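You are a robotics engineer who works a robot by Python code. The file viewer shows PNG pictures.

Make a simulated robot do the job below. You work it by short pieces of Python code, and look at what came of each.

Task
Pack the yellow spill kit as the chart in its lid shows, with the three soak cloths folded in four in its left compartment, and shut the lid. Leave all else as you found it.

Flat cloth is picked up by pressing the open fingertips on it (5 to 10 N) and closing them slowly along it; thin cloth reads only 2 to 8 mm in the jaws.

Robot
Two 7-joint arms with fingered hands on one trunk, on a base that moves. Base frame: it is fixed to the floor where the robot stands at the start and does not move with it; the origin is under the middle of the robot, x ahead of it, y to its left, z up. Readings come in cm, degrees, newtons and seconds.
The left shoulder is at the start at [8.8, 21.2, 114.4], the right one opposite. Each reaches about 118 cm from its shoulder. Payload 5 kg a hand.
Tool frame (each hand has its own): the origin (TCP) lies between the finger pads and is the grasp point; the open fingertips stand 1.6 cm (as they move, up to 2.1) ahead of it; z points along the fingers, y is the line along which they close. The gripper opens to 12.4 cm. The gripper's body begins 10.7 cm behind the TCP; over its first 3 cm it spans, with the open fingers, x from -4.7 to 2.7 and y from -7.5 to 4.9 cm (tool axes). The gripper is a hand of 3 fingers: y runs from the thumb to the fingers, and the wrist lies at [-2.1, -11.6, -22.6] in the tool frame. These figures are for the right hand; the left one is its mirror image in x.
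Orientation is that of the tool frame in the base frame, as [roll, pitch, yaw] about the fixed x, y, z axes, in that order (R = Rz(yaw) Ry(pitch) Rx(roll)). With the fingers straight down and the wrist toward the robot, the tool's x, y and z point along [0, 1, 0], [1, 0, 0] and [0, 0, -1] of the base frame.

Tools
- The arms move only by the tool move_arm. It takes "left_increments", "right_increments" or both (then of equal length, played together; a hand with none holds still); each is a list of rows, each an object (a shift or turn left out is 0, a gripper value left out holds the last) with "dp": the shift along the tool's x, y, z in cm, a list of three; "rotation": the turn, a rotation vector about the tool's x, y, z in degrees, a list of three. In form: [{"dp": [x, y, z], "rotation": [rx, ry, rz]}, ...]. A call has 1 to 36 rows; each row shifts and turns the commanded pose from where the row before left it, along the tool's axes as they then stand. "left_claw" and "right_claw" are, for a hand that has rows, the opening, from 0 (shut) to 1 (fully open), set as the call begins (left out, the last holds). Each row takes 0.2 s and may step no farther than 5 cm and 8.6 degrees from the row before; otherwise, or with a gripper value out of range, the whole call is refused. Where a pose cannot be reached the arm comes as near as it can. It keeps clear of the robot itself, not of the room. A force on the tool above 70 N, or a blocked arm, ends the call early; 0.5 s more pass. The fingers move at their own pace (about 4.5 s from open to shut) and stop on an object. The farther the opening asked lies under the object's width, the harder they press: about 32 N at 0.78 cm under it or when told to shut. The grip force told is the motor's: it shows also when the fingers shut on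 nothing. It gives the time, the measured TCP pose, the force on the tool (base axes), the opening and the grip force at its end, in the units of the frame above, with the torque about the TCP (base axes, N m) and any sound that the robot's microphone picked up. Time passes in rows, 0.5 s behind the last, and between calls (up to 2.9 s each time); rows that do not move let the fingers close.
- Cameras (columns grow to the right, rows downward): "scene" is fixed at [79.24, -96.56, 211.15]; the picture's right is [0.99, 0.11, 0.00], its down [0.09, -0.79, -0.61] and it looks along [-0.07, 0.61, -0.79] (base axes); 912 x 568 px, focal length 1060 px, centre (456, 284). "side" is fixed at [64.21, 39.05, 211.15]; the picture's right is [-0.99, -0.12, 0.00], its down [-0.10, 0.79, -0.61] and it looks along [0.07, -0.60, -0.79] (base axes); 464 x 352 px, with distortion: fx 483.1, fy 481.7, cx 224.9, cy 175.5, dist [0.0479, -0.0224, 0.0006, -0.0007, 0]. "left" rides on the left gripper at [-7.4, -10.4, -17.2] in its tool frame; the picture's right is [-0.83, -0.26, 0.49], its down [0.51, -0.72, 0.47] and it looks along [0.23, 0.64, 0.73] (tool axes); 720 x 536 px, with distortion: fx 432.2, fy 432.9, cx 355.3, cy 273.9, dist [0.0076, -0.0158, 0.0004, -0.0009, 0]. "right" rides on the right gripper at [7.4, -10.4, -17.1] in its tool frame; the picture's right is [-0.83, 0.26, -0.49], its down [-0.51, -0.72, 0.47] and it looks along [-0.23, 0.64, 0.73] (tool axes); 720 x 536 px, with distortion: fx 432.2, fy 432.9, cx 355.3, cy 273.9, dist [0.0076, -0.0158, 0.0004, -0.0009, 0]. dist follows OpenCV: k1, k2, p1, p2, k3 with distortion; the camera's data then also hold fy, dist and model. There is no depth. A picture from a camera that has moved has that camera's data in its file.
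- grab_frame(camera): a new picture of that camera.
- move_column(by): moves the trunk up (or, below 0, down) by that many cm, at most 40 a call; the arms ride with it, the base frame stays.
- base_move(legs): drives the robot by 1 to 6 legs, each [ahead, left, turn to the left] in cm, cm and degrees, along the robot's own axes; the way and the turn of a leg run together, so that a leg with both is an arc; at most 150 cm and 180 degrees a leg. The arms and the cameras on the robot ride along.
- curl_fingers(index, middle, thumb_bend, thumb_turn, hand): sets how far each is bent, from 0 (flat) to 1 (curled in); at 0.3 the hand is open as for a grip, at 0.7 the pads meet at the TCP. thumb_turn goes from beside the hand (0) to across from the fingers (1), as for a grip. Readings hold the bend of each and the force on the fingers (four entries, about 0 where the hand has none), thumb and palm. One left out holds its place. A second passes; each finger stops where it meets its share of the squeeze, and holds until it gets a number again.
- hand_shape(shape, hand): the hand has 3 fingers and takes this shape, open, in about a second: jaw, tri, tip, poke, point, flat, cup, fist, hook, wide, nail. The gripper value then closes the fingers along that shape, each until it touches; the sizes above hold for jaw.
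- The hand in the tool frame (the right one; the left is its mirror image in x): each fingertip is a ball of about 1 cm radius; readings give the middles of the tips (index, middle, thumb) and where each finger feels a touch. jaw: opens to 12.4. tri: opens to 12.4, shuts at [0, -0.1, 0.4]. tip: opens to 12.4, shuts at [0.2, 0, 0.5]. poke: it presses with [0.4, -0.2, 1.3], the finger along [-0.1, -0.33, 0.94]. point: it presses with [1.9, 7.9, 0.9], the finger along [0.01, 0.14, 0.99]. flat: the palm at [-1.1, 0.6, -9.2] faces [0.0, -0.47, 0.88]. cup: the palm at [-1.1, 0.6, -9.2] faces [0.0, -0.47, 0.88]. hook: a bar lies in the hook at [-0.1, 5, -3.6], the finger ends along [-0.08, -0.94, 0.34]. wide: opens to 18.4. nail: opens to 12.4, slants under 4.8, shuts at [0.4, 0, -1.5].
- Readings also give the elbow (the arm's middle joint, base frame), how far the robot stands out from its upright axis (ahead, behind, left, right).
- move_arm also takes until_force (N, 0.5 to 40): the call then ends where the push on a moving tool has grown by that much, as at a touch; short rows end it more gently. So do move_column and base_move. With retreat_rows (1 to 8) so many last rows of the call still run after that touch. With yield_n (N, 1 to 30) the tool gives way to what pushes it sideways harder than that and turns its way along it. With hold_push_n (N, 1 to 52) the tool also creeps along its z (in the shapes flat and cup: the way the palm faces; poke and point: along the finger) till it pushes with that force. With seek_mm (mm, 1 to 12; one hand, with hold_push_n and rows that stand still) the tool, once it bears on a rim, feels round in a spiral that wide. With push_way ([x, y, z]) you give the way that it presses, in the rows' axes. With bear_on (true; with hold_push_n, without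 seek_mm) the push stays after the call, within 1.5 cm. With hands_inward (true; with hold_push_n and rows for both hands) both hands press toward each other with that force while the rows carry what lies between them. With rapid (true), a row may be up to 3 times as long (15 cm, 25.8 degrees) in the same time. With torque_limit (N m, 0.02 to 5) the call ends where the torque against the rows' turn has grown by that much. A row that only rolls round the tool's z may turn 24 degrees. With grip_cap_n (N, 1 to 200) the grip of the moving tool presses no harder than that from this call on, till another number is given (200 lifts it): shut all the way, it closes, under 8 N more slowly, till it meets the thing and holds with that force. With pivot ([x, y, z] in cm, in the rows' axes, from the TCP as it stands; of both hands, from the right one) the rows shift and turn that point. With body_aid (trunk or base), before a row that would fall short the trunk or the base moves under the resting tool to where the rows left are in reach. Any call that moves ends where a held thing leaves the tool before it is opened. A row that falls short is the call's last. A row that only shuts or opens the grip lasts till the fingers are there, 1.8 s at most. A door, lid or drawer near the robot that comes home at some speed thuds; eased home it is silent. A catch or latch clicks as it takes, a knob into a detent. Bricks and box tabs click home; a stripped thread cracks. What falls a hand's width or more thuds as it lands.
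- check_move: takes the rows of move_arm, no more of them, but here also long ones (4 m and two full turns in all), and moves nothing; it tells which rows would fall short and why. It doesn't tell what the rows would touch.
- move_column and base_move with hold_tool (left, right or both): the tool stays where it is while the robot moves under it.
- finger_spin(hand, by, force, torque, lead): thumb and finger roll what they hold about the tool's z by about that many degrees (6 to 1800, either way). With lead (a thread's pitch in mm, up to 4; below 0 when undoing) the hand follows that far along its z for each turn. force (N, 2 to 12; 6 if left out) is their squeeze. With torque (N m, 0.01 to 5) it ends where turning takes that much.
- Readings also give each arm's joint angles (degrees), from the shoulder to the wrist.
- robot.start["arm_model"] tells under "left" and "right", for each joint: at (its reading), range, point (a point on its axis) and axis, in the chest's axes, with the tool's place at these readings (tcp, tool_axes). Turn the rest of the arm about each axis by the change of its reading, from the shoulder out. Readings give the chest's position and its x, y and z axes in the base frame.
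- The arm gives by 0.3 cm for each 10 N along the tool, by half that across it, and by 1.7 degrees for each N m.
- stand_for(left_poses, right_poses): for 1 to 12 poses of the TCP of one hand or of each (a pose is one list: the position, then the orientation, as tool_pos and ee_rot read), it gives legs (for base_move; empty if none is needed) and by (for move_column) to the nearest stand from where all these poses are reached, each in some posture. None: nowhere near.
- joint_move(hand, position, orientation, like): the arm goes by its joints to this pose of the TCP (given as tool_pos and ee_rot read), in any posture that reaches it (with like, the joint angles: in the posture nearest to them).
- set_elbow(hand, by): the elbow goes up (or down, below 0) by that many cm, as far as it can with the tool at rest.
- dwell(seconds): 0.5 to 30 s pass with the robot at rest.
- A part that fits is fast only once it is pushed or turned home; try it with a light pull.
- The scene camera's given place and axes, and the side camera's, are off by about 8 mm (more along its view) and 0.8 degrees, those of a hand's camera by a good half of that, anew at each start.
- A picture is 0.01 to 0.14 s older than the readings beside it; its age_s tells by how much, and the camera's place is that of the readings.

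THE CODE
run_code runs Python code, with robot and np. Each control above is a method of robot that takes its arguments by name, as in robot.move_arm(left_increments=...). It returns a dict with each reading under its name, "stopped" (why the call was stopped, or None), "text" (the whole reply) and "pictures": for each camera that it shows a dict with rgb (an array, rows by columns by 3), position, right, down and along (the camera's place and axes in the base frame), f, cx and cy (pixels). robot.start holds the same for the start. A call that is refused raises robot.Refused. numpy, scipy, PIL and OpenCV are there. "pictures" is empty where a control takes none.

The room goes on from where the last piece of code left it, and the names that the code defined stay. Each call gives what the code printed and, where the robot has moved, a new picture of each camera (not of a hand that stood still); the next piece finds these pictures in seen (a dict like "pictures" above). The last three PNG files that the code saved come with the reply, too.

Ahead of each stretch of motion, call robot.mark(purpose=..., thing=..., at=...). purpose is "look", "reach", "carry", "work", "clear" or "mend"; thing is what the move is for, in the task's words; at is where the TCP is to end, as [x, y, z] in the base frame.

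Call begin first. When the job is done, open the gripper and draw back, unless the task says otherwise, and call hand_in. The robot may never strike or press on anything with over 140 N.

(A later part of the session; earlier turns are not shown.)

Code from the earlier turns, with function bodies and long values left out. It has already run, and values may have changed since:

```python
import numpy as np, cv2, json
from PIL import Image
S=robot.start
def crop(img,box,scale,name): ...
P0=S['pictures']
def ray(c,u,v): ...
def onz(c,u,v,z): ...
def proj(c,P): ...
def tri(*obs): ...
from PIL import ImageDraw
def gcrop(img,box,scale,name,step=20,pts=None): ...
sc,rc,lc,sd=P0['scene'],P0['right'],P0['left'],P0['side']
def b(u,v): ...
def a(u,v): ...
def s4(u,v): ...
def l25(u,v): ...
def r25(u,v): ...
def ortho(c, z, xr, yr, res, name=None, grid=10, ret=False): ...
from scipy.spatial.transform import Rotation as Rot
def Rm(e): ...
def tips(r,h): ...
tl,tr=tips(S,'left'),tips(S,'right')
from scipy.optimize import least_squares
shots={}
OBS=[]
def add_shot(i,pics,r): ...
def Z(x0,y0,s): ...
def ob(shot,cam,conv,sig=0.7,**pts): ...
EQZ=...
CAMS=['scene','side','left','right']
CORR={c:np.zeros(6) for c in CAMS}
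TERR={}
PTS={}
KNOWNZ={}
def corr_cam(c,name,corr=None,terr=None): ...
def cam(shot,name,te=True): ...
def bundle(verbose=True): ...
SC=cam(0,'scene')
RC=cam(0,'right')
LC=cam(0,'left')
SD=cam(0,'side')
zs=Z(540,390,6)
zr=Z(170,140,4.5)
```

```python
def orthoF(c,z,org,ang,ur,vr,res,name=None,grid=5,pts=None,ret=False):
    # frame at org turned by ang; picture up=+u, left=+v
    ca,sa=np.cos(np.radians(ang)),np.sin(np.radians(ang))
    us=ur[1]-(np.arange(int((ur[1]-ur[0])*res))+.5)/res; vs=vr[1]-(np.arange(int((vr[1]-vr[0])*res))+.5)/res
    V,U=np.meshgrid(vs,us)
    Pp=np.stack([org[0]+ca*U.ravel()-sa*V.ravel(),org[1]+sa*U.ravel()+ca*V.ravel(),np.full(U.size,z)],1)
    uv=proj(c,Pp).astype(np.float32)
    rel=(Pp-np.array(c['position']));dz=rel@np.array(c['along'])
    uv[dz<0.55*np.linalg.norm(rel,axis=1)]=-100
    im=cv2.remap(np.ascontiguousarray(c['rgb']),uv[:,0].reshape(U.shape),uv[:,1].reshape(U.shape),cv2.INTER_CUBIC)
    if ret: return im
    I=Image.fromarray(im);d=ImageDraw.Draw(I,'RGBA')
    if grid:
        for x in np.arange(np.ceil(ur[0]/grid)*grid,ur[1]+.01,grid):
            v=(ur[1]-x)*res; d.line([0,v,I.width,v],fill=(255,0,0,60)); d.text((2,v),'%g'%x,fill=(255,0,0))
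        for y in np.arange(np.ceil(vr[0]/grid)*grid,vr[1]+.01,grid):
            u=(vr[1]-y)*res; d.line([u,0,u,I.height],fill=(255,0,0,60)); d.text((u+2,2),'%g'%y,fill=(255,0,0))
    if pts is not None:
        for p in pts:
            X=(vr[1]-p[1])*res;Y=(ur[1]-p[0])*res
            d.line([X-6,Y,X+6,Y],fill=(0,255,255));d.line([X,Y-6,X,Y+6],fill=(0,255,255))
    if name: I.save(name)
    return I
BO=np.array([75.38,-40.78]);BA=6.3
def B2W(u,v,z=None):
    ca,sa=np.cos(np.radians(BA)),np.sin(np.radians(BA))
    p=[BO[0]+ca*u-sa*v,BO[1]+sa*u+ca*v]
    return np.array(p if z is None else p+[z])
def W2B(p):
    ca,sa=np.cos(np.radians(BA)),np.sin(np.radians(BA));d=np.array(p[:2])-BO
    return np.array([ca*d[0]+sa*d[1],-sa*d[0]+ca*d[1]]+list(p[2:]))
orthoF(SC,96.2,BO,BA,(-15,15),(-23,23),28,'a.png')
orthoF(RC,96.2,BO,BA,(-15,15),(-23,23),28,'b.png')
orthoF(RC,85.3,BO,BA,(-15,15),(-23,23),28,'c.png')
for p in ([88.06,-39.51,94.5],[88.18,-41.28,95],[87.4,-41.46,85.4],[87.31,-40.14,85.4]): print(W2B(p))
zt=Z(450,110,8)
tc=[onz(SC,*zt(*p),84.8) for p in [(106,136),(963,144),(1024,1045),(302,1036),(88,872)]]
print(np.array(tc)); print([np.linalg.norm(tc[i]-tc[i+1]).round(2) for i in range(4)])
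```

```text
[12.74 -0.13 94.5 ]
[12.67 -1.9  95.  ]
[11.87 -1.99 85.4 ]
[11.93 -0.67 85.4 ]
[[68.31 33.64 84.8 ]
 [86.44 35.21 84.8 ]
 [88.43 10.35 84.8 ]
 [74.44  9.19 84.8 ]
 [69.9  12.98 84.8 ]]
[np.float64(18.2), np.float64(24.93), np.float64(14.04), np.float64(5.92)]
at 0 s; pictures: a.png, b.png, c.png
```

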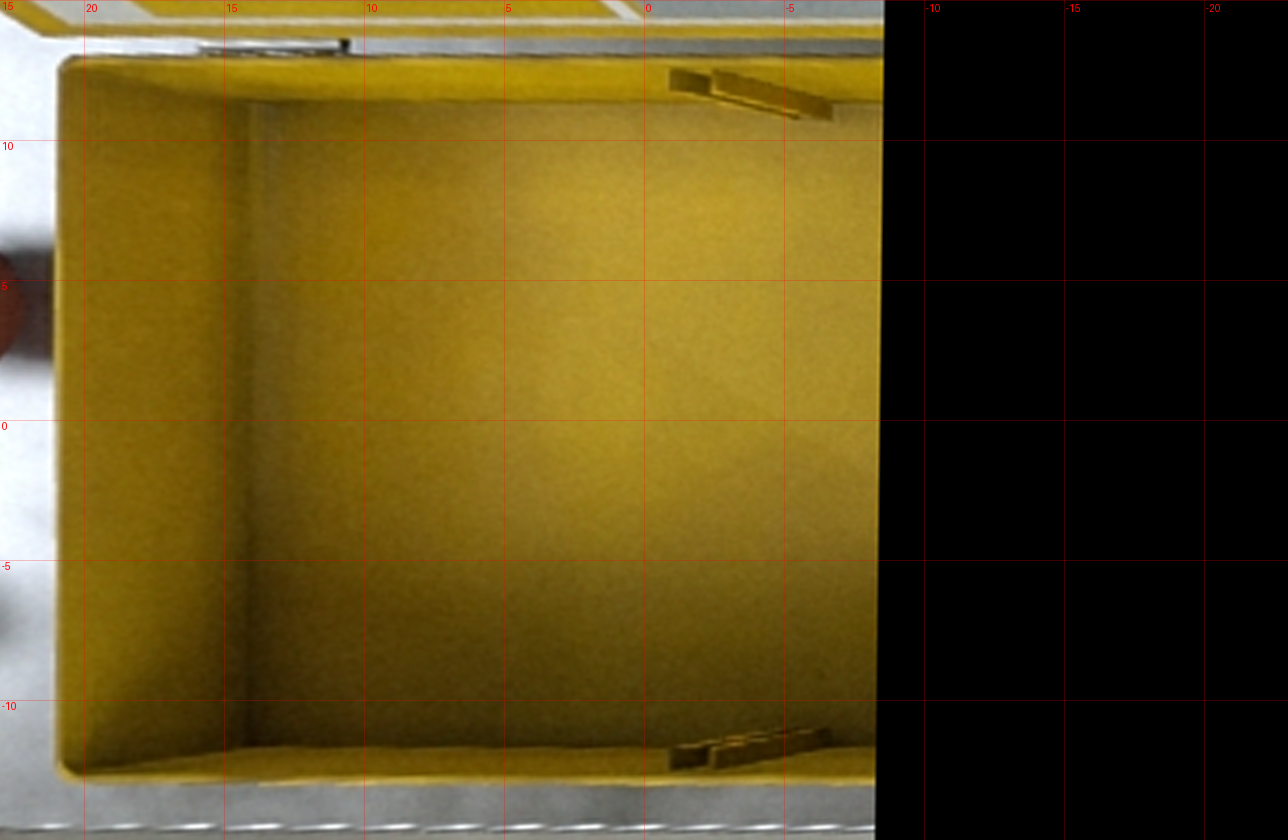

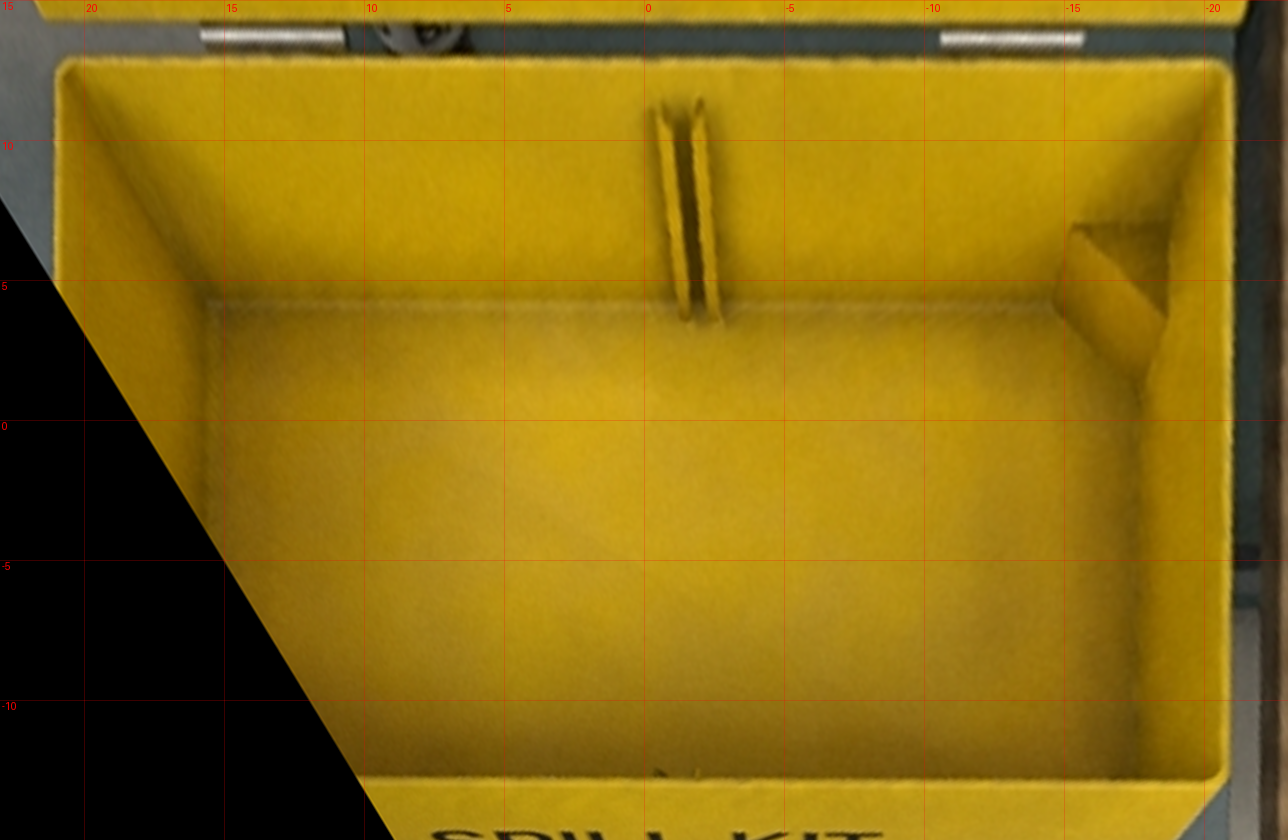

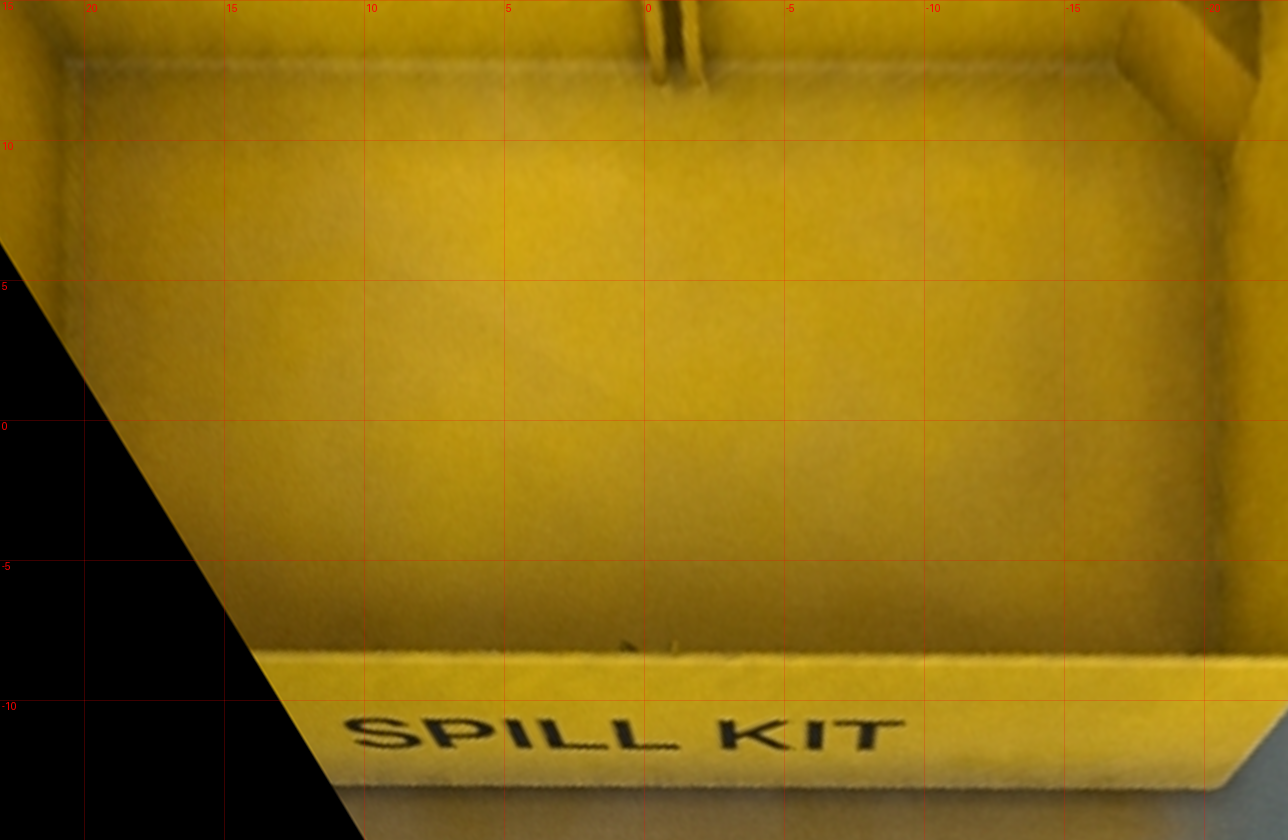

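```python
from scipy.spatial.transform import Slerp
TZ=84.5
ST={'r':S}
CMD={h:(np.array(S[h+'_tool_pos'],float),Rm(S[h+'_ee_rot'])) for h in('left','right')}
def meas(h,r=None):
    r=r or ST['r']; return np.array(r[h+'_tool_pos'],float),Rm(r[h+'_ee_rot'])
def D(yaw,tilt=0,side=0):
    # fingers down; tilt>0 swings the fingertips toward tool +y (wrist lower); side turns about tool y
    return Rm([180,0,yaw])@Rot.from_euler('x',-tilt,degrees=True).as_matrix()@Rot.from_euler('y',side,degrees=True).as_matrix()
def eul(R): return Rot.from_matrix(R).as_euler('xyz',degrees=True)
def dense(p0,R0,wps,blend):
    Ps=[np.array(p0,float)];Rs=[R0]
    for w in wps:
        Ps.append(np.array(w[0],float)); Rs.append(Rs[-1] if len(w)<2 or w[1] is None else w[1])
    n=len(Ps)-1; segs=[]
    L=[max(np.linalg.norm(Ps[i+1]-Ps[i]),Rot.from_matrix(Rs[i].T@Rs[i+1]).magnitude()*20,1e-6) for i in range(n)]
    def at(i,t): return Ps[i]+(Ps[i+1]-Ps[i])*t, Rs[i]@Rot.from_rotvec(Rot.from_matrix(Rs[i].T@Rs[i+1]).as_rotvec()*t).as_matrix()
    def mix(A,B,t): return A[0]+(B[0]-A[0])*t, A[1]@Rot.from_rotvec(Rot.from_matrix(A[1].T@B[1]).as_rotvec()*t).as_matrix()
    out=[]
    for i in range(n):
        t0=0 if i==0 else min(blend/L[i],.5); t1=1 if i==n-1 else 1-min(blend/L[i],.5)
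        for t in np.linspace(t0,t1,25): out.append(at(i,t))
        if i<n-1:
            A=at(i,t1);C=at(i+1,min(blend/L[i+1],.5));B=(Ps[i+1],Rs[i+1])
            for t in np.linspace(0,1,14)[1:-1]: out.append(mix(mix(A,B,t),mix(B,C,t),t))
    return out
def plan(p0,R0,wps,v=3.5,w=7.0,blend=5,n=None,ease=True):
    d=dense(p0,R0,wps,blend)
    c=[0]
    for A,B in zip(d[:-1],d[1:]):
        c.append(c[-1]+max(np.linalg.norm(B[0]-A[0])/v,np.degrees(Rot.from_matrix(A[1].T@B[1]).magnitude())/w,1e-9))
    c=np.array(c);T=c[-1]
    def wts(n):
        x=np.ones(n)
        if ease and n>=5: x[0]=x[-1]=.4; x[1]=x[-2]=.8
        return x
    if n is None:
        n=1
        while wts(n).sum()<T-1e-6: n+=1
    s=np.cumsum(wts(n));s=s/s[-1]*T
    out=[]
    for si in s:
        i=min(np.searchsorted(c,si-1e-9),len(c)-1);i=max(i,1);t=np.clip((si-c[i-1])/(c[i]-c[i-1]),0,1)
        A,B=d[i-1],d[i]
        out.append((A[0]+(B[0]-A[0])*t,A[1]@Rot.from_rotvec(Rot.from_matrix(A[1].T@B[1]).as_rotvec()*t).as_matrix()))
    return out
def torows(p,R,poses):
    rows=[]
    for q,Q in poses:
        rows.append({'dp':[round(float(x),4) for x in R.T@(q-p)],'rotation':[round(float(x),4) for x in Rot.from_matrix(R.T@Q).as_rotvec(degrees=True)]}); p,R=q,Q
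    return rows
def report(r,hs=('left','right')):
    if r.get('stopped'): print('STOPPED:',r['stopped'])
    for h in hs:
        print(h,'pos',np.array(r[h+'_tool_pos']),'rot',np.array(r[h+'_ee_rot']),'F',np.array(r[h+'_ft_force']),'T',np.array(r[h+'_torque']),'open',r[h+'_opening'],'grip',r[h+'_finger_force'],'elb',np.array(r[h+'_elbow']).round(0),'q',np.array(r[h+'_joint angles']).round(0))
    ex=[l for l in r['text'].split('\n') if not any(l.startswith(k) for k in('left_','right_','clock','trunk travel','robot x','stands out','chest '))]
    if ex: print('  |',' | '.join(ex)[:700])
def took(r,sync=()):
    ST['r']=r
    for h in sync: CMD[h]=meas(h,r)
    return r
def runposes(poses,claws=None,quiet=False,**kw):
    hs=list(poses); n=max(len(poses[h]) for h in hs); claws=claws or {}
    for h in hs: poses[h]=list(poses[h])+[poses[h][-1]]*(n-len(poses[h]))
    k=int(np.ceil(n/36)); m=int(np.ceil(n/k))
    for j in range(0,n,m):
        args=dict(kw)
        for h in hs:
            args[h+'_increments']=torows(*CMD[h],poses[h][j:j+m])
            if j==0 and claws.get(h) is not None: args[h+'_claw']=float(np.clip(claws[h],0,1))
        r=robot.move_arm(**args); ST['r']=r
        for h in hs:
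            CMD[h]=poses[h][min(j+m,n)-1]
            if r['stopped'] or any(x in kw for x in('yield_n','hold_push_n')): CMD[h]=meas(h,r)
        if r['stopped']: break
    if not quiet:
        report(r,hs)
        for h in hs:
            e=meas(h,r)[0]-poses[h][-1][0]
            if np.linalg.norm(e)>.3: print('  off target',h,e)
    return r
def go(left=None,right=None,lo=None,ro=None,v=3.5,w=7.0,blend=5,n=None,ease=True,hold=0,same=True,quiet=False,**kw):
    W={h:x for h,x in(('left',left),('right',right)) if x is not None}
    poses={h:(plan(*CMD[h],W[h],v,w,blend,n,ease) if len(W[h]) else [CMD[h]]*(n or 1)) for h in W}
    if same and len(W)==2:
        m=max(len(x) for x in poses.values())
        poses={h:(plan(*CMD[h],W[h],v,w,blend,m,ease) if len(W[h]) else [CMD[h]]*m) for h in W}
    for h in poses: poses[h]=poses[h]+[poses[h][-1]]*hold
    return runposes(poses,{'left':None if lo is None else lo/12.4,'right':None if ro is None else ro/12.4},quiet,**kw)
def chk(left=None,right=None):
    args={}
    for h,W in(('left',left),('right',right)):
        if W is not None:
            ps=[];R=CMD[h][1]
            for w_ in W:
                R=R if len(w_)<2 or w_[1] is None else w_[1]; ps.append((np.array(w_[0],float),R))
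            args[h+'_increments']=torows(*CMD[h],ps)
    r=robot.check_move(**args); print(r['text'] if isinstance(r,dict) else r); return r
def mark(p,t,at): robot.mark(purpose=p,thing=t,at=[round(float(x),1) for x in at])
def snap(i):
    pics=dict(seen); add_shot(i,pics,ST['r'])
r=chk(left=[((105.9,-5.3,102),D(92)),((105.9,-5.3,93.5),),((105.5,-1,101),),((82,-5,110),D(60)),(B2W(0,-1.15,107),D(6.3)),(B2W(0,-1.15,93.3),)])
r=chk(right=[((65,-20,120),D(90)),((78.4,22,104),D(94.6)),((78.4,22,91),),((78.4,22,112),),((72,-20,112),D(140)),(B2W(0,-11.3,108),D(186.3)),(B2W(0,-11.3,92),)])
print(r.keys())
```

```text
every row is in reach
left fingertips at the last pose, as now bent (base frame): [[75.4, -49.1, 92.9], [77.9, -48.9, 92.8], [74.7, -34.7, 93.1]]
right hand would fall short: row 2, 3, 4, 5 (row 2: joint 2 at its end (1 is at the shoulder); short by 24.1 cm and 2.0 degrees; another posture of the arm reaches the last pose; with body_aid the robot looks for a place from which the rows are in reach)
right fingertips at the last pose, as now bent (base frame): [[74.9, -45.0, 91.6], [77.4, -44.7, 91.5], [77.4, -59.1, 91.8]]
dict_keys(['stopped', 'text', 'right hand would fall short', 'right fingertips at the last pose, as now bent (base frame)', 'pictures'])
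at 0 s; pictures: scene, side
```

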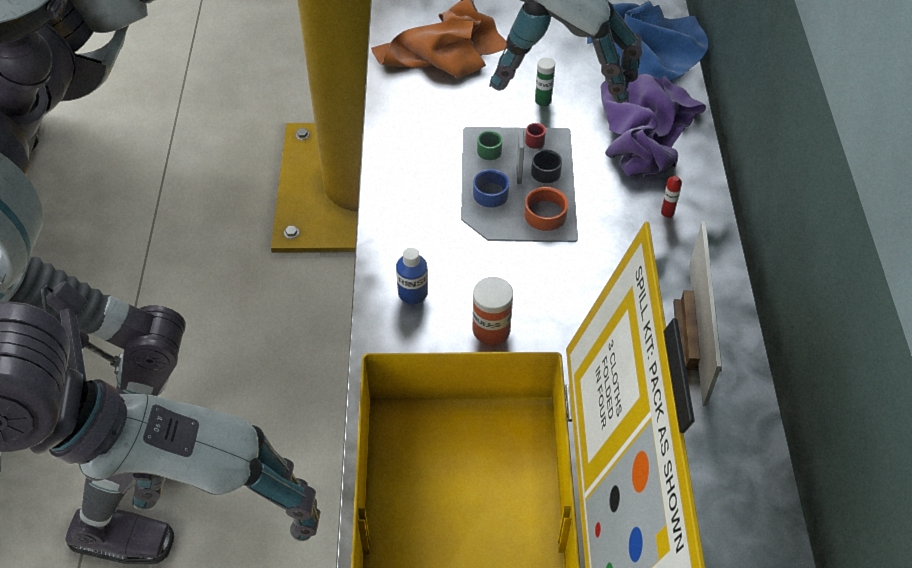

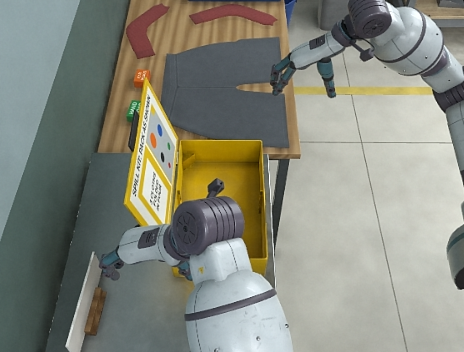

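```python
AM=S['arm_model']
def chest(r=None):
    r=r or ST['r']; return np.array(r['chest position'],float),np.array(r['chest axes'],float).T
def fk(h,q,ch=None):
    m=AM[h];c,C=ch or chest()
    R=np.eye(3);t=np.zeros(3);pts=[];axs=[]
    for i in range(7):
        a=np.array(m['axis'][i]);a=a/np.linalg.norm(a);p=np.array(m['point'][i])
        pts.append(c+C@(R@p+t));axs.append(C@R@a)
        Ri=Rot.from_rotvec(a*np.radians(q[i]-m['at'][i])).as_matrix()
        t=t+R@(p-Ri@p);R=R@Ri
    return c+C@(R@np.array(m['tcp'])+t),C@R@np.array(m['tool_axes']).T,np.array(pts),np.array(axs)
def ik(h,p,R,q0,ch=None,it=80,margin=3):
    q=np.array(q0,float);rg=np.array(AM[h]['range']);lo,hi=rg[:,0]+margin,rg[:,1]-margin
    for _ in range(it):
        P,Q,pts,axs=fk(h,q,ch)
        e=np.concatenate([p-P,30*Rot.from_matrix(R@Q.T).as_rotvec()])
        if np.linalg.norm(e)<.02: break
        J=np.concatenate([np.cross(axs,P-pts).T,30*axs.T])
        act=np.ones(7)
        for _ in range(3):
            Ja=J*act;dq=Ja.T@np.linalg.solve(Ja@Ja.T+4*np.eye(6),e)
            blk=((q<=lo+1e-6)&(dq<0))|((q>=hi-1e-6)&(dq>0))
            if not (blk&(act>0)).any(): break
            act[blk]=0
        dq=np.degrees(dq);dq*=min(1,10/max(np.abs(dq).max(),1e-9))
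        q=np.clip(q+dq,lo,hi)
    return q,np.linalg.norm(e),fk(h,q,ch)[2]
for h in('left','right'):
    P,Q,pts,_=fk(h,S[h+'_joint angles']);print(h,P,eul(Q),pts[3],pts[5],pts[6])
def follow(h,wps,q0=None,ch=None,start=None):
    q=np.array(q0 if q0 is not None else ST['r'][h+'_joint angles'],float);p,R=start or CMD[h]
    for w_ in wps:
        worst=0
        for p_,R_ in plan(p,R,[w_],5,8,ease=False):
            q,e,pts=ik(h,p_,R_,q,ch,it=25);worst=max(worst,e)
        p,R=p_,R_
        print(p.round(0),'err',round(e,1),round(worst,1),'q',q.round(0),'elb',pts[3].round(0),'wr',pts[5].round(0))
    return q
follow('right',[((65,-20,120),D(90)),((78.4,22,104),D(94.6)),((78.4,22,91),),((78.4,22,112),),((72,-20,112),D(140)),(B2W(0,-11.3,108),D(186.3)),(B2W(0,-11.3,92),)])
follow('left',[((105.9,-5.3,102),D(92)),((105.9,-5.3,93.5),),((105.5,-1,101),),((82,-5,110),D(60)),(B2W(0,-1.15,107),D(6.3)),(B2W(0,-1.15,93.3),)])
```

```text
left [ 83.02  -0.84 126.24] [-179.95    0.18   90.24] [ 51.99  35.99 129.26] [ 71.45   1.31 148.8 ] [ 74.76   1.31 144.4 ]
right [ 54.84 -56.89 124.19] [-179.86    0.07   89.77] [ 11.35 -68.96 117.75] [ 43.3  -58.96 146.77] [ 46.6  -58.97 142.36]
[ 65. -20. 120.] err 0.0 0.0 q [ 15. 135.  40. 119. 101. -59.  60.] elb [ 23. -54. 147.] wr [ 53. -22. 143.]
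[ 78.  22. 104.] err 21.0 21.0 q [-49. 144.  93. 110.  63. -72.  83.] elb [ 49. -46. 120.] wr [ 65.  -5. 125.]
[78. 22. 91.] err 21.0 21.0 q [-53. 144.  83. 111.  54. -65.  88.] elb [ 50. -46. 117.] wr [ 65.  -5. 112.]
[ 78.  22. 112.] err 21.4 21.4 q [-43. 144.  93. 108.  68. -72.  82.] elb [ 48. -46. 125.] wr [ 64.  -6. 131.]
[ 72. -20. 112.] err 0.0 16.6 q [-44. 122.  99. 106. 102. -70.  -0.] elb [ 36. -60. 121.] wr [ 66. -30. 135.]
[ 77. -52. 108.] err 0.0 0.0 q [ -51.  123.  103.   57.  122. -107.  -85.] elb [ 38. -59. 118.] wr [ 80. -63. 131.]
[ 77. -52.  92.] err 0.0 0.0 q [-63. 120. 101.  62. 122. -96. -92.] elb [ 36. -61. 112.] wr [ 80. -63. 115.]
[106.  -5. 102.] err 0.0 0.0 q [127.   2. -80.  37.  61. -70.  40.] elb [ 57.  19. 118.] wr [ 94.  -4. 125.]
[106.  -5.  94.] err 0.0 0.0 q [122.   3. -82.  40.  59. -65.  43.] elb [ 57.  20. 114.] wr [ 94.  -4. 116.]
[106.  -1. 101.] err 0.0 0.0 q [126.   8. -80.  44.  61. -70.  41.] elb [ 57.  24. 117.] wr [ 94.   1. 124.]
[ 82.  -5. 110.] err 0.0 0.0 q [128.  27. -74.  92.  73. -77.  35.] elb [ 53.  40. 119.] wr [ 73.   3. 133.]
[ 76. -42. 107.] err 0.0 0.0 q [126. -14. -70.  51.  92. -72. -20.] elb [ 54.   6. 118.] wr [ 76. -30. 130.]
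[ 76. -42.  93.] err 0.0 0.0 q [116. -12. -75.  55.  87. -64. -21.] elb [ 55.   8. 110.] wr [ 76. -30. 116.]
at 0 s; pictures: none, as the robot has not moved
```

```python
mark('reach','divider',(105.9,-5.3,93.5))
r=go(left=[((99,-1.5,112),D(92)),((105.8,-5.2,100.5),)],lo=4.5,v=2.8,blend=8)
```

```text
left pos [105.78  -5.16 100.42] rot [-180.    -0.2   92.2] F [-0.4 -0.2 -0.1] T [ 0.03 -0.06  0.02] open 4.48 grip 0.1 elb [ 57.  20. 117.] q [126.   2. -81.  39.  60. -69.  41.]
  | left joints allow a turn about the tool's z of: [40.0, -30.0]
at 4 s; pictures: scene, left, side
```

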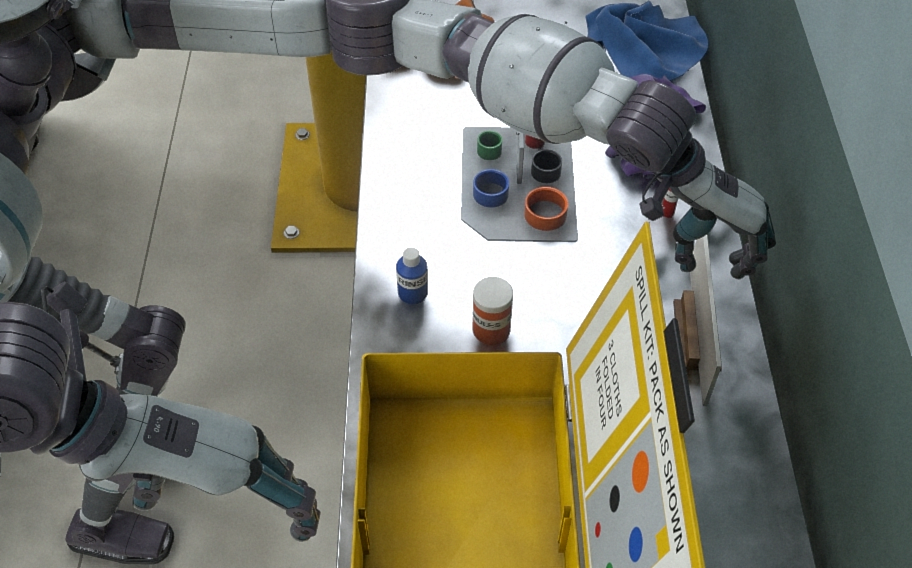

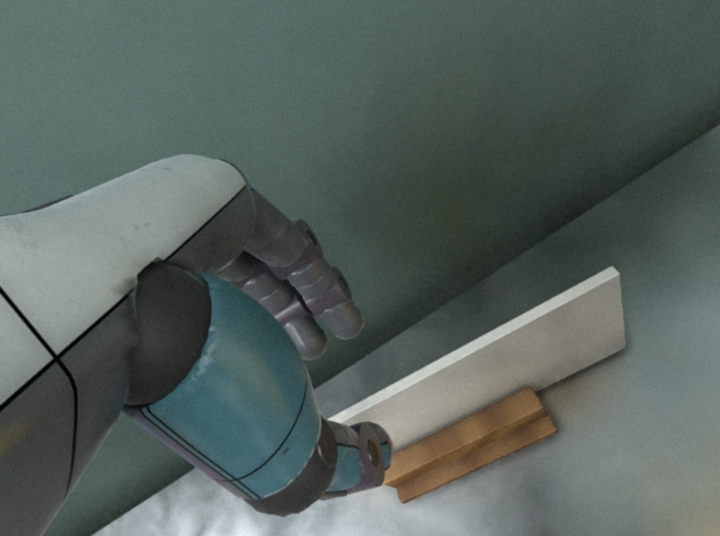

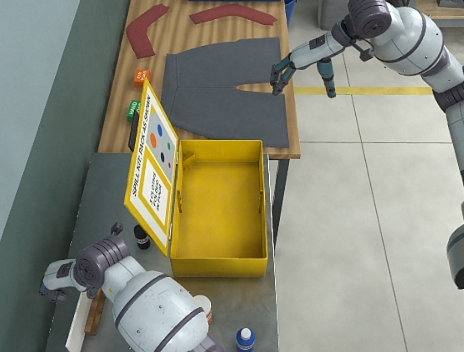

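```python
snap(1)
L1=cam(1,'left')
print(proj(L1,[PTS['dTN'],PTS['dBN'],PTS['dTF']]))
gcrop(seen['left']['rgb'],(480,240,660,440),6,'a.png',10,proj(L1,[PTS['dTN'],PTS['dBN']]))
gcrop(seen['side']['rgb'],(110,190,280,352),7,'b.png',10)
gcrop(seen['scene']['rgb'],(630,170,790,300),7,'c.png',10,proj(SC,tips(ST['r'],'left')))
```

```text
[[616.74 277.39]
 [624.01 349.29]
 [225.39 482.33]]
at 4 s; pictures: a.png, b.png, c.png
```

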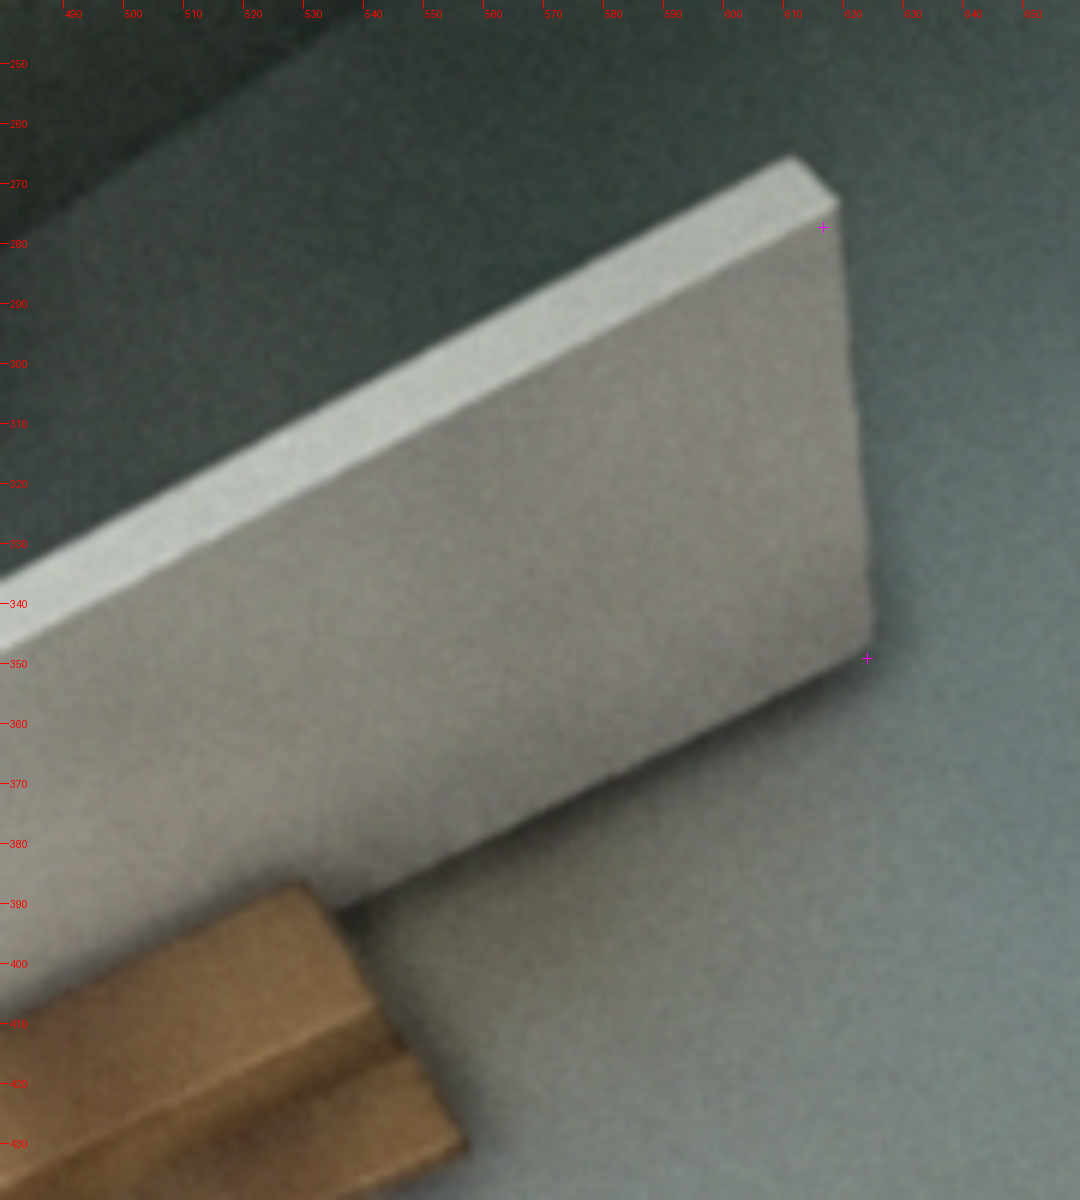

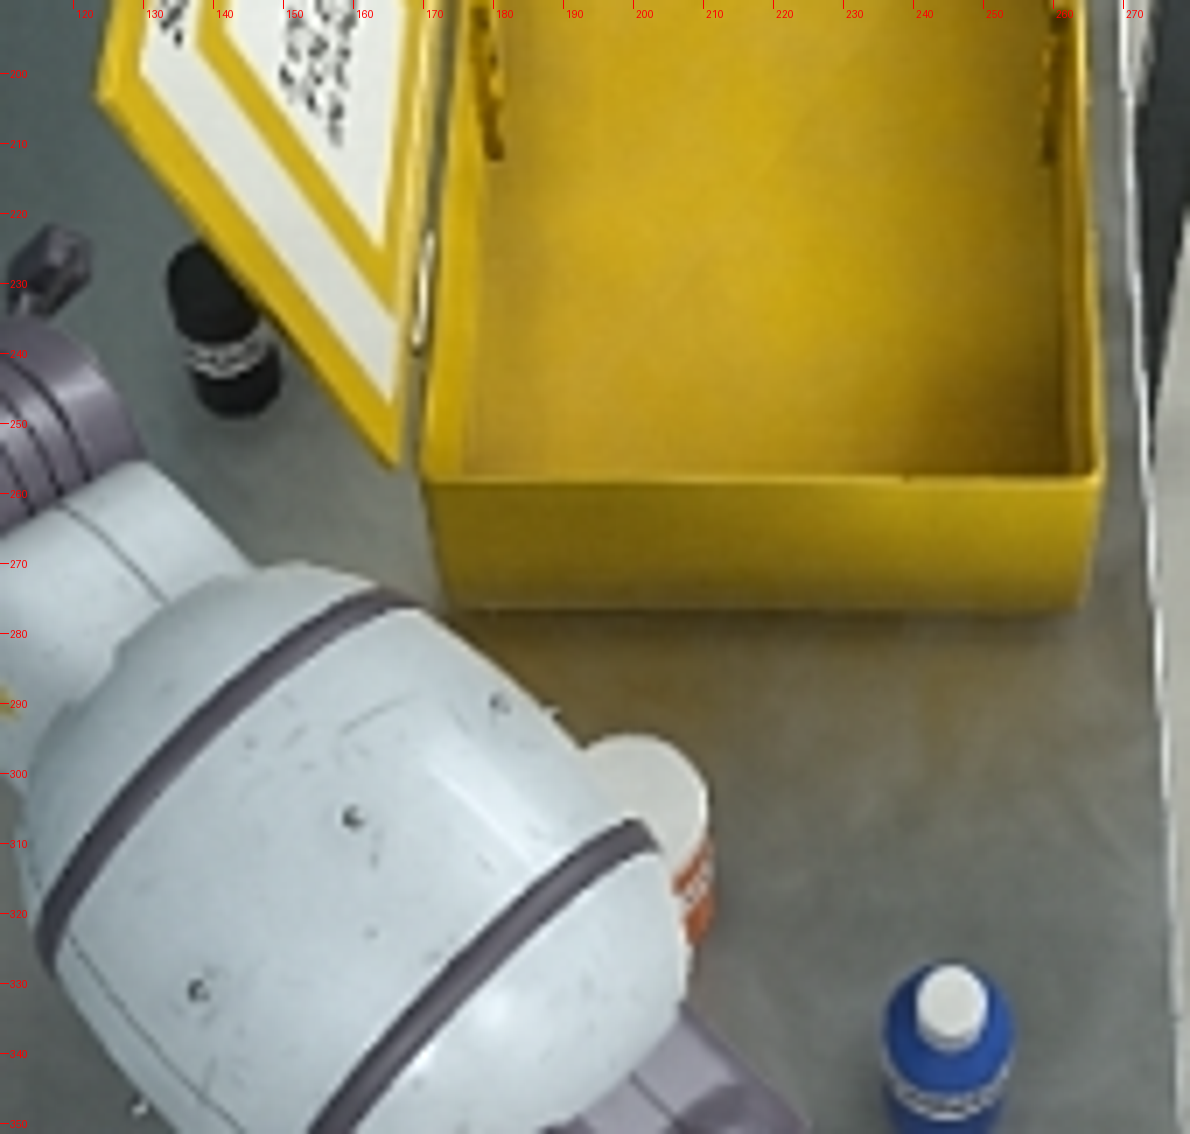

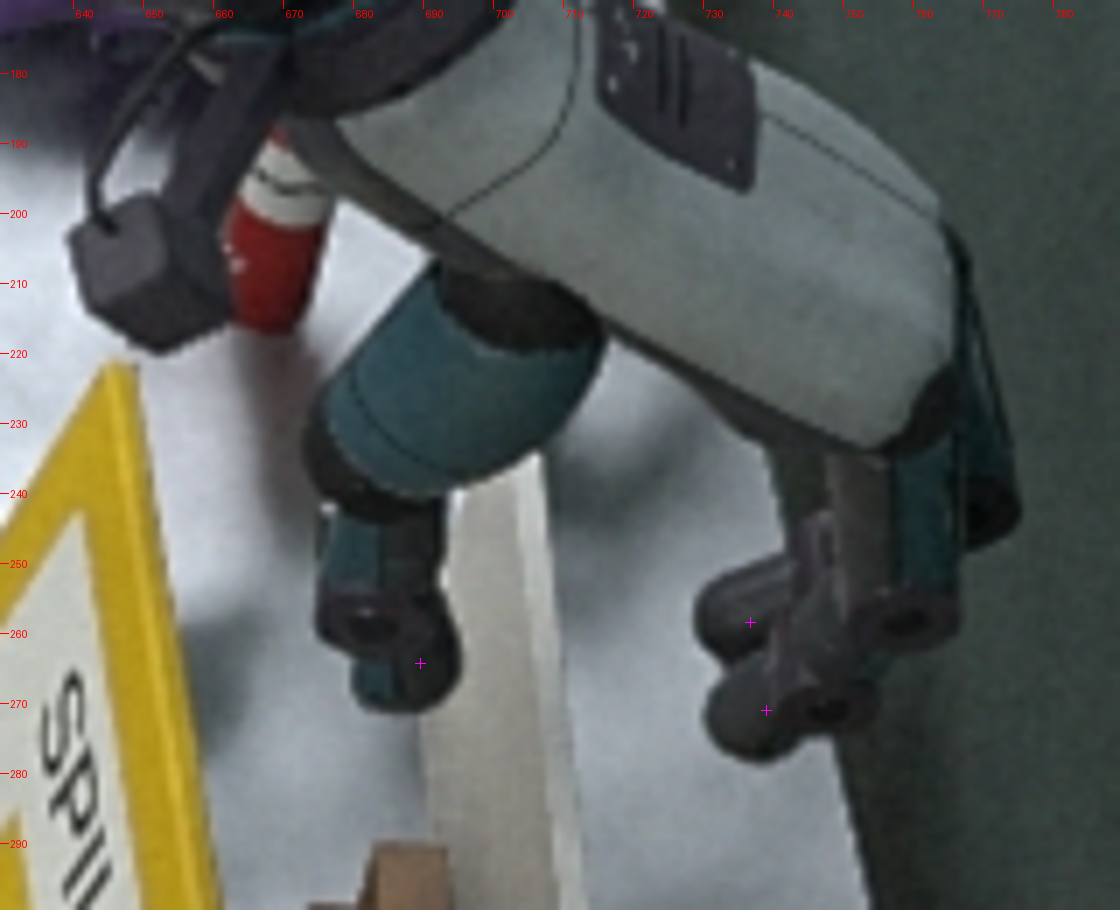

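```python
ob(1,'left',Z(480,240,6),dTN=(840,202),dBN=(872,648))
ob(1,'scene',Z(630,170,7),1.0,tip_left_0=(758,712),tip_left_1=(744,612),tip_left_2=(412,664))
ob(1,'side',Z(110,190,7),0.6,wBL=(391,403),cBL=(381,256),yBL=(397,320),lidBL=(399,467),blueTop=(951,1000))
ob(0,'scene',Z(380,235,8),0.6,blueTop=(248,151),orTop=(904,461))
ob(0,'left',Z(300,100,2.5),1.5,orTop=(778,1037))
bundle()
for n in('dTN','dBN','dTF','blueTop','orTop','trayA','rimFL','rimBR'): print(n,PTS[n])
SC=cam(0,'scene');SD=cam(0,'side');L1=cam(1,'left')
z6=Z(480,240,6);zt_=PTS['dTN'][2]
print([onz(L1,*z6(*p),zt_) for p in[(840,202),(793,154),(0,580),(0,651)]])
z7=Z(110,190,7)
print('black base near pt',onz(SD,*z7(238,417),TZ),'left/right',onz(SD,*z7(192,378),TZ),onz(SD,*z7(283,378),TZ))
for z in(90,91,92,93,94): print(z,onz(SD,*z7(214,280),z))
```

```text
(0, 'scene') rms 0.29 []
(0, 'right') rms 0.28 []
(0, 'side') rms 0.47 []
(0, 'left') rms 0.28 []
(1, 'left') rms 0.16 []
(1, 'scene') rms 0.57 []
(1, 'side') rms 0.42 []
{'scene': array([-0.  ,  0.69,  0.73,  0.47,  0.22, -0.49]), 'side': array([-0.26,  0.08,  0.21,  0.17, -0.  , -0.53]), 'left': array([ 0.36,  0.3 ,  0.05,  0.07, -0.27,  0.45]), 'right': array([ 0.16,  0.09,  0.  ,  0.02, -0.15,  0.5 ])}
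{(0, 'left'): array([-0.04, -0.02, -0.07, -0.08, -0.06,  0.08]), (0, 'right'): array([-0.  , -0.03,  0.01,  0.11,  0.02, -0.07]), (1, 'left'): array([-0.01, -0.01,  0.  , -0.06,  0.05, -0.03])}
dTN [106.38 -18.49  95.7 ]
dBN [106.35 -18.39  85.68]
dTF [105.48   6.54  95.71]
blueTop [64.13 -2.09 93.76]
orTop [76.35 -7.93 93.84]
trayA [88.38 10.15 84.95]
rimFL [ 60.41 -21.59  96.31]
rimBR [ 90.38 -60.21  96.3 ]
[array([106.38, -18.49,  95.7 ]), array([106.94, -18.45,  95.7 ]), array([106.65, -11.15,  95.7 ]), array([106.05, -10.88,  95.7 ])]
black base near pt [ 96.27 -26.41  84.5 ] left/right [ 98.62 -28.02  84.5 ] [ 94.78 -28.47  84.5 ]
90 [ 97.28 -29.73  90.  ]
91 [ 97.01 -29.16  91.  ]
92 [ 96.73 -28.6   92.  ]
93 [ 96.46 -28.03  93.  ]
94 [ 96.19 -27.46  94.  ]
at 4 s; pictures: none, as the robot has not moved
```

```python
r=go(left=[((106.2,-5.6,97.5),D(92.1)),((106.2,-5.6,93.6),)],lo=3.2,v=1.6,blend=2)
r=go(left=[],n=3,lo=0,grip_cap_n=25)
print(r['left_fingertips'],r['left_finger forces'])
```

```text
left pos [106.22  -5.61  93.63] rot [179.9  -0.1  92.2] F [-0.1  0.1  0.1] T [-0.02  0.   -0.02] open 3.25 grip 0.0 elb [ 57.  19. 114.] q [121.   2. -81.  38.  57. -66.  42.]
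  | left joints allow a turn about the tool's z of: [40.0, -30.0]
left pos [106.25  -5.6   93.55] rot [179.8  -0.1  92.2] F [0.2 0.  0.3] T [0.   0.   0.01] open 0.22 grip 25.0 elb [ 57.  19. 113.] q [121.   2. -81.  38.  57. -66.  43.]
  | left joints allow a turn about the tool's z of: [40.0, -30.0]
[[-0.73, 0.71, 0.43], [1.52, 0.81, 0.31], [0.02, -1.34, 0.29]] [15.1, 7.6, 0.0, 0.0, 22.3, 0.0]
at 7 s; pictures: scene, left, side
```

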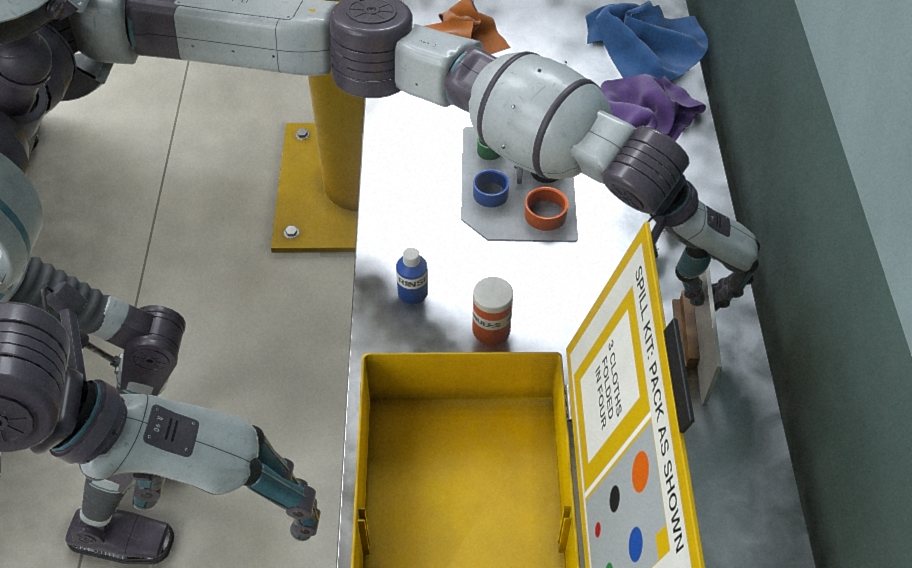

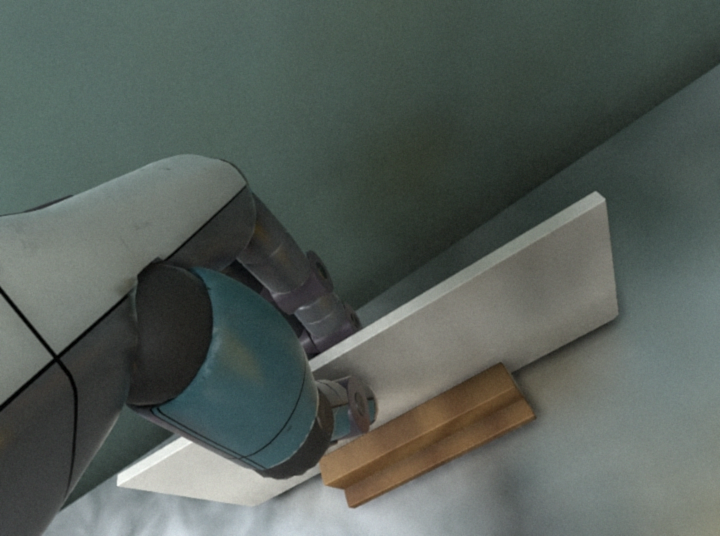

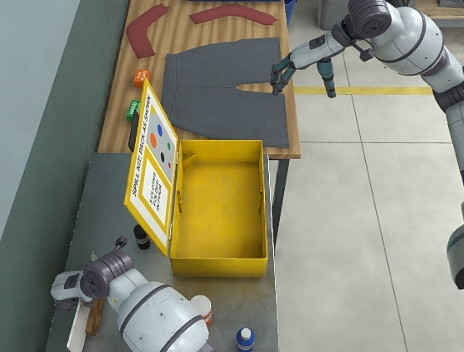

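```python
snap(2)
mark('carry','divider',B2W(0.3,-1.0,93.2))
r=go(left=[((106.2,-5.6,99.5),),((104.5,-1,104),),((84,-1,108),D(72)),((72.5,-20,108),D(14)),(B2W(-1.5,1,107),D(6.3)),(B2W(0,-1.2,105.3),)],v=3.2,w=6,blend=4)
print(r['left_fingertips'],r['left_finger forces'])
```

```text
left pos [ 75.53 -41.91 105.23] rot [179.9   0.1   6.4] F [-0.4  0.3 -1. ] T [-0.04 -0.07  0.04] open 0.17 grip 24.7 elb [ 54.   8. 121.] q [131. -12. -84.  52. 107. -63. -21.]
  | left joints allow a turn about the tool's z of: [20.0, -100.0]
[[-0.74, 0.76, 0.5], [1.59, 0.82, 0.53], [0.02, -1.34, 0.29]] [14.7, 7.3, 0.0, 0.1, 21.9, 0.0]
at 14 s; pictures: scene, left, side
```

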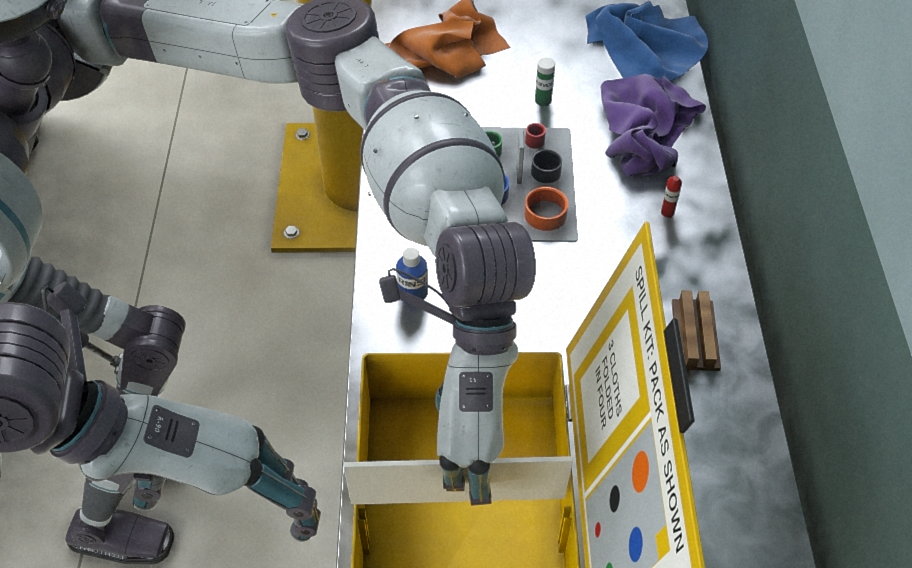

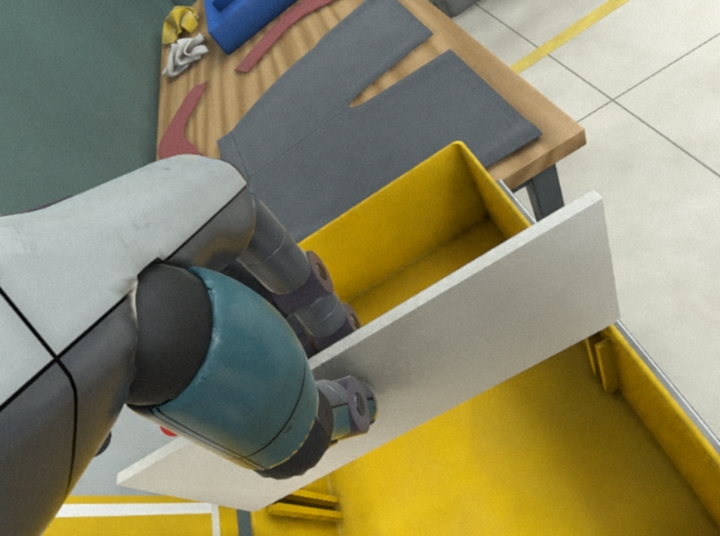

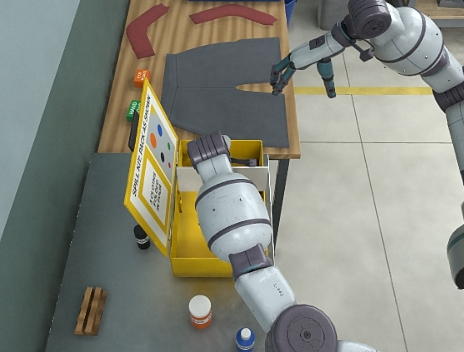

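```python
snap(3)
gcrop(seen['scene']['rgb'],(330,445,590,568),5,'a.png',10)
gcrop(seen['left']['rgb'],(520,170,700,420),5,'b.png',10)
gcrop(seen['left']['rgb'],(100,430,380,536),5,'c.png',10)
```

```text
at 14 s; pictures: a.png, b.png, c.png
```

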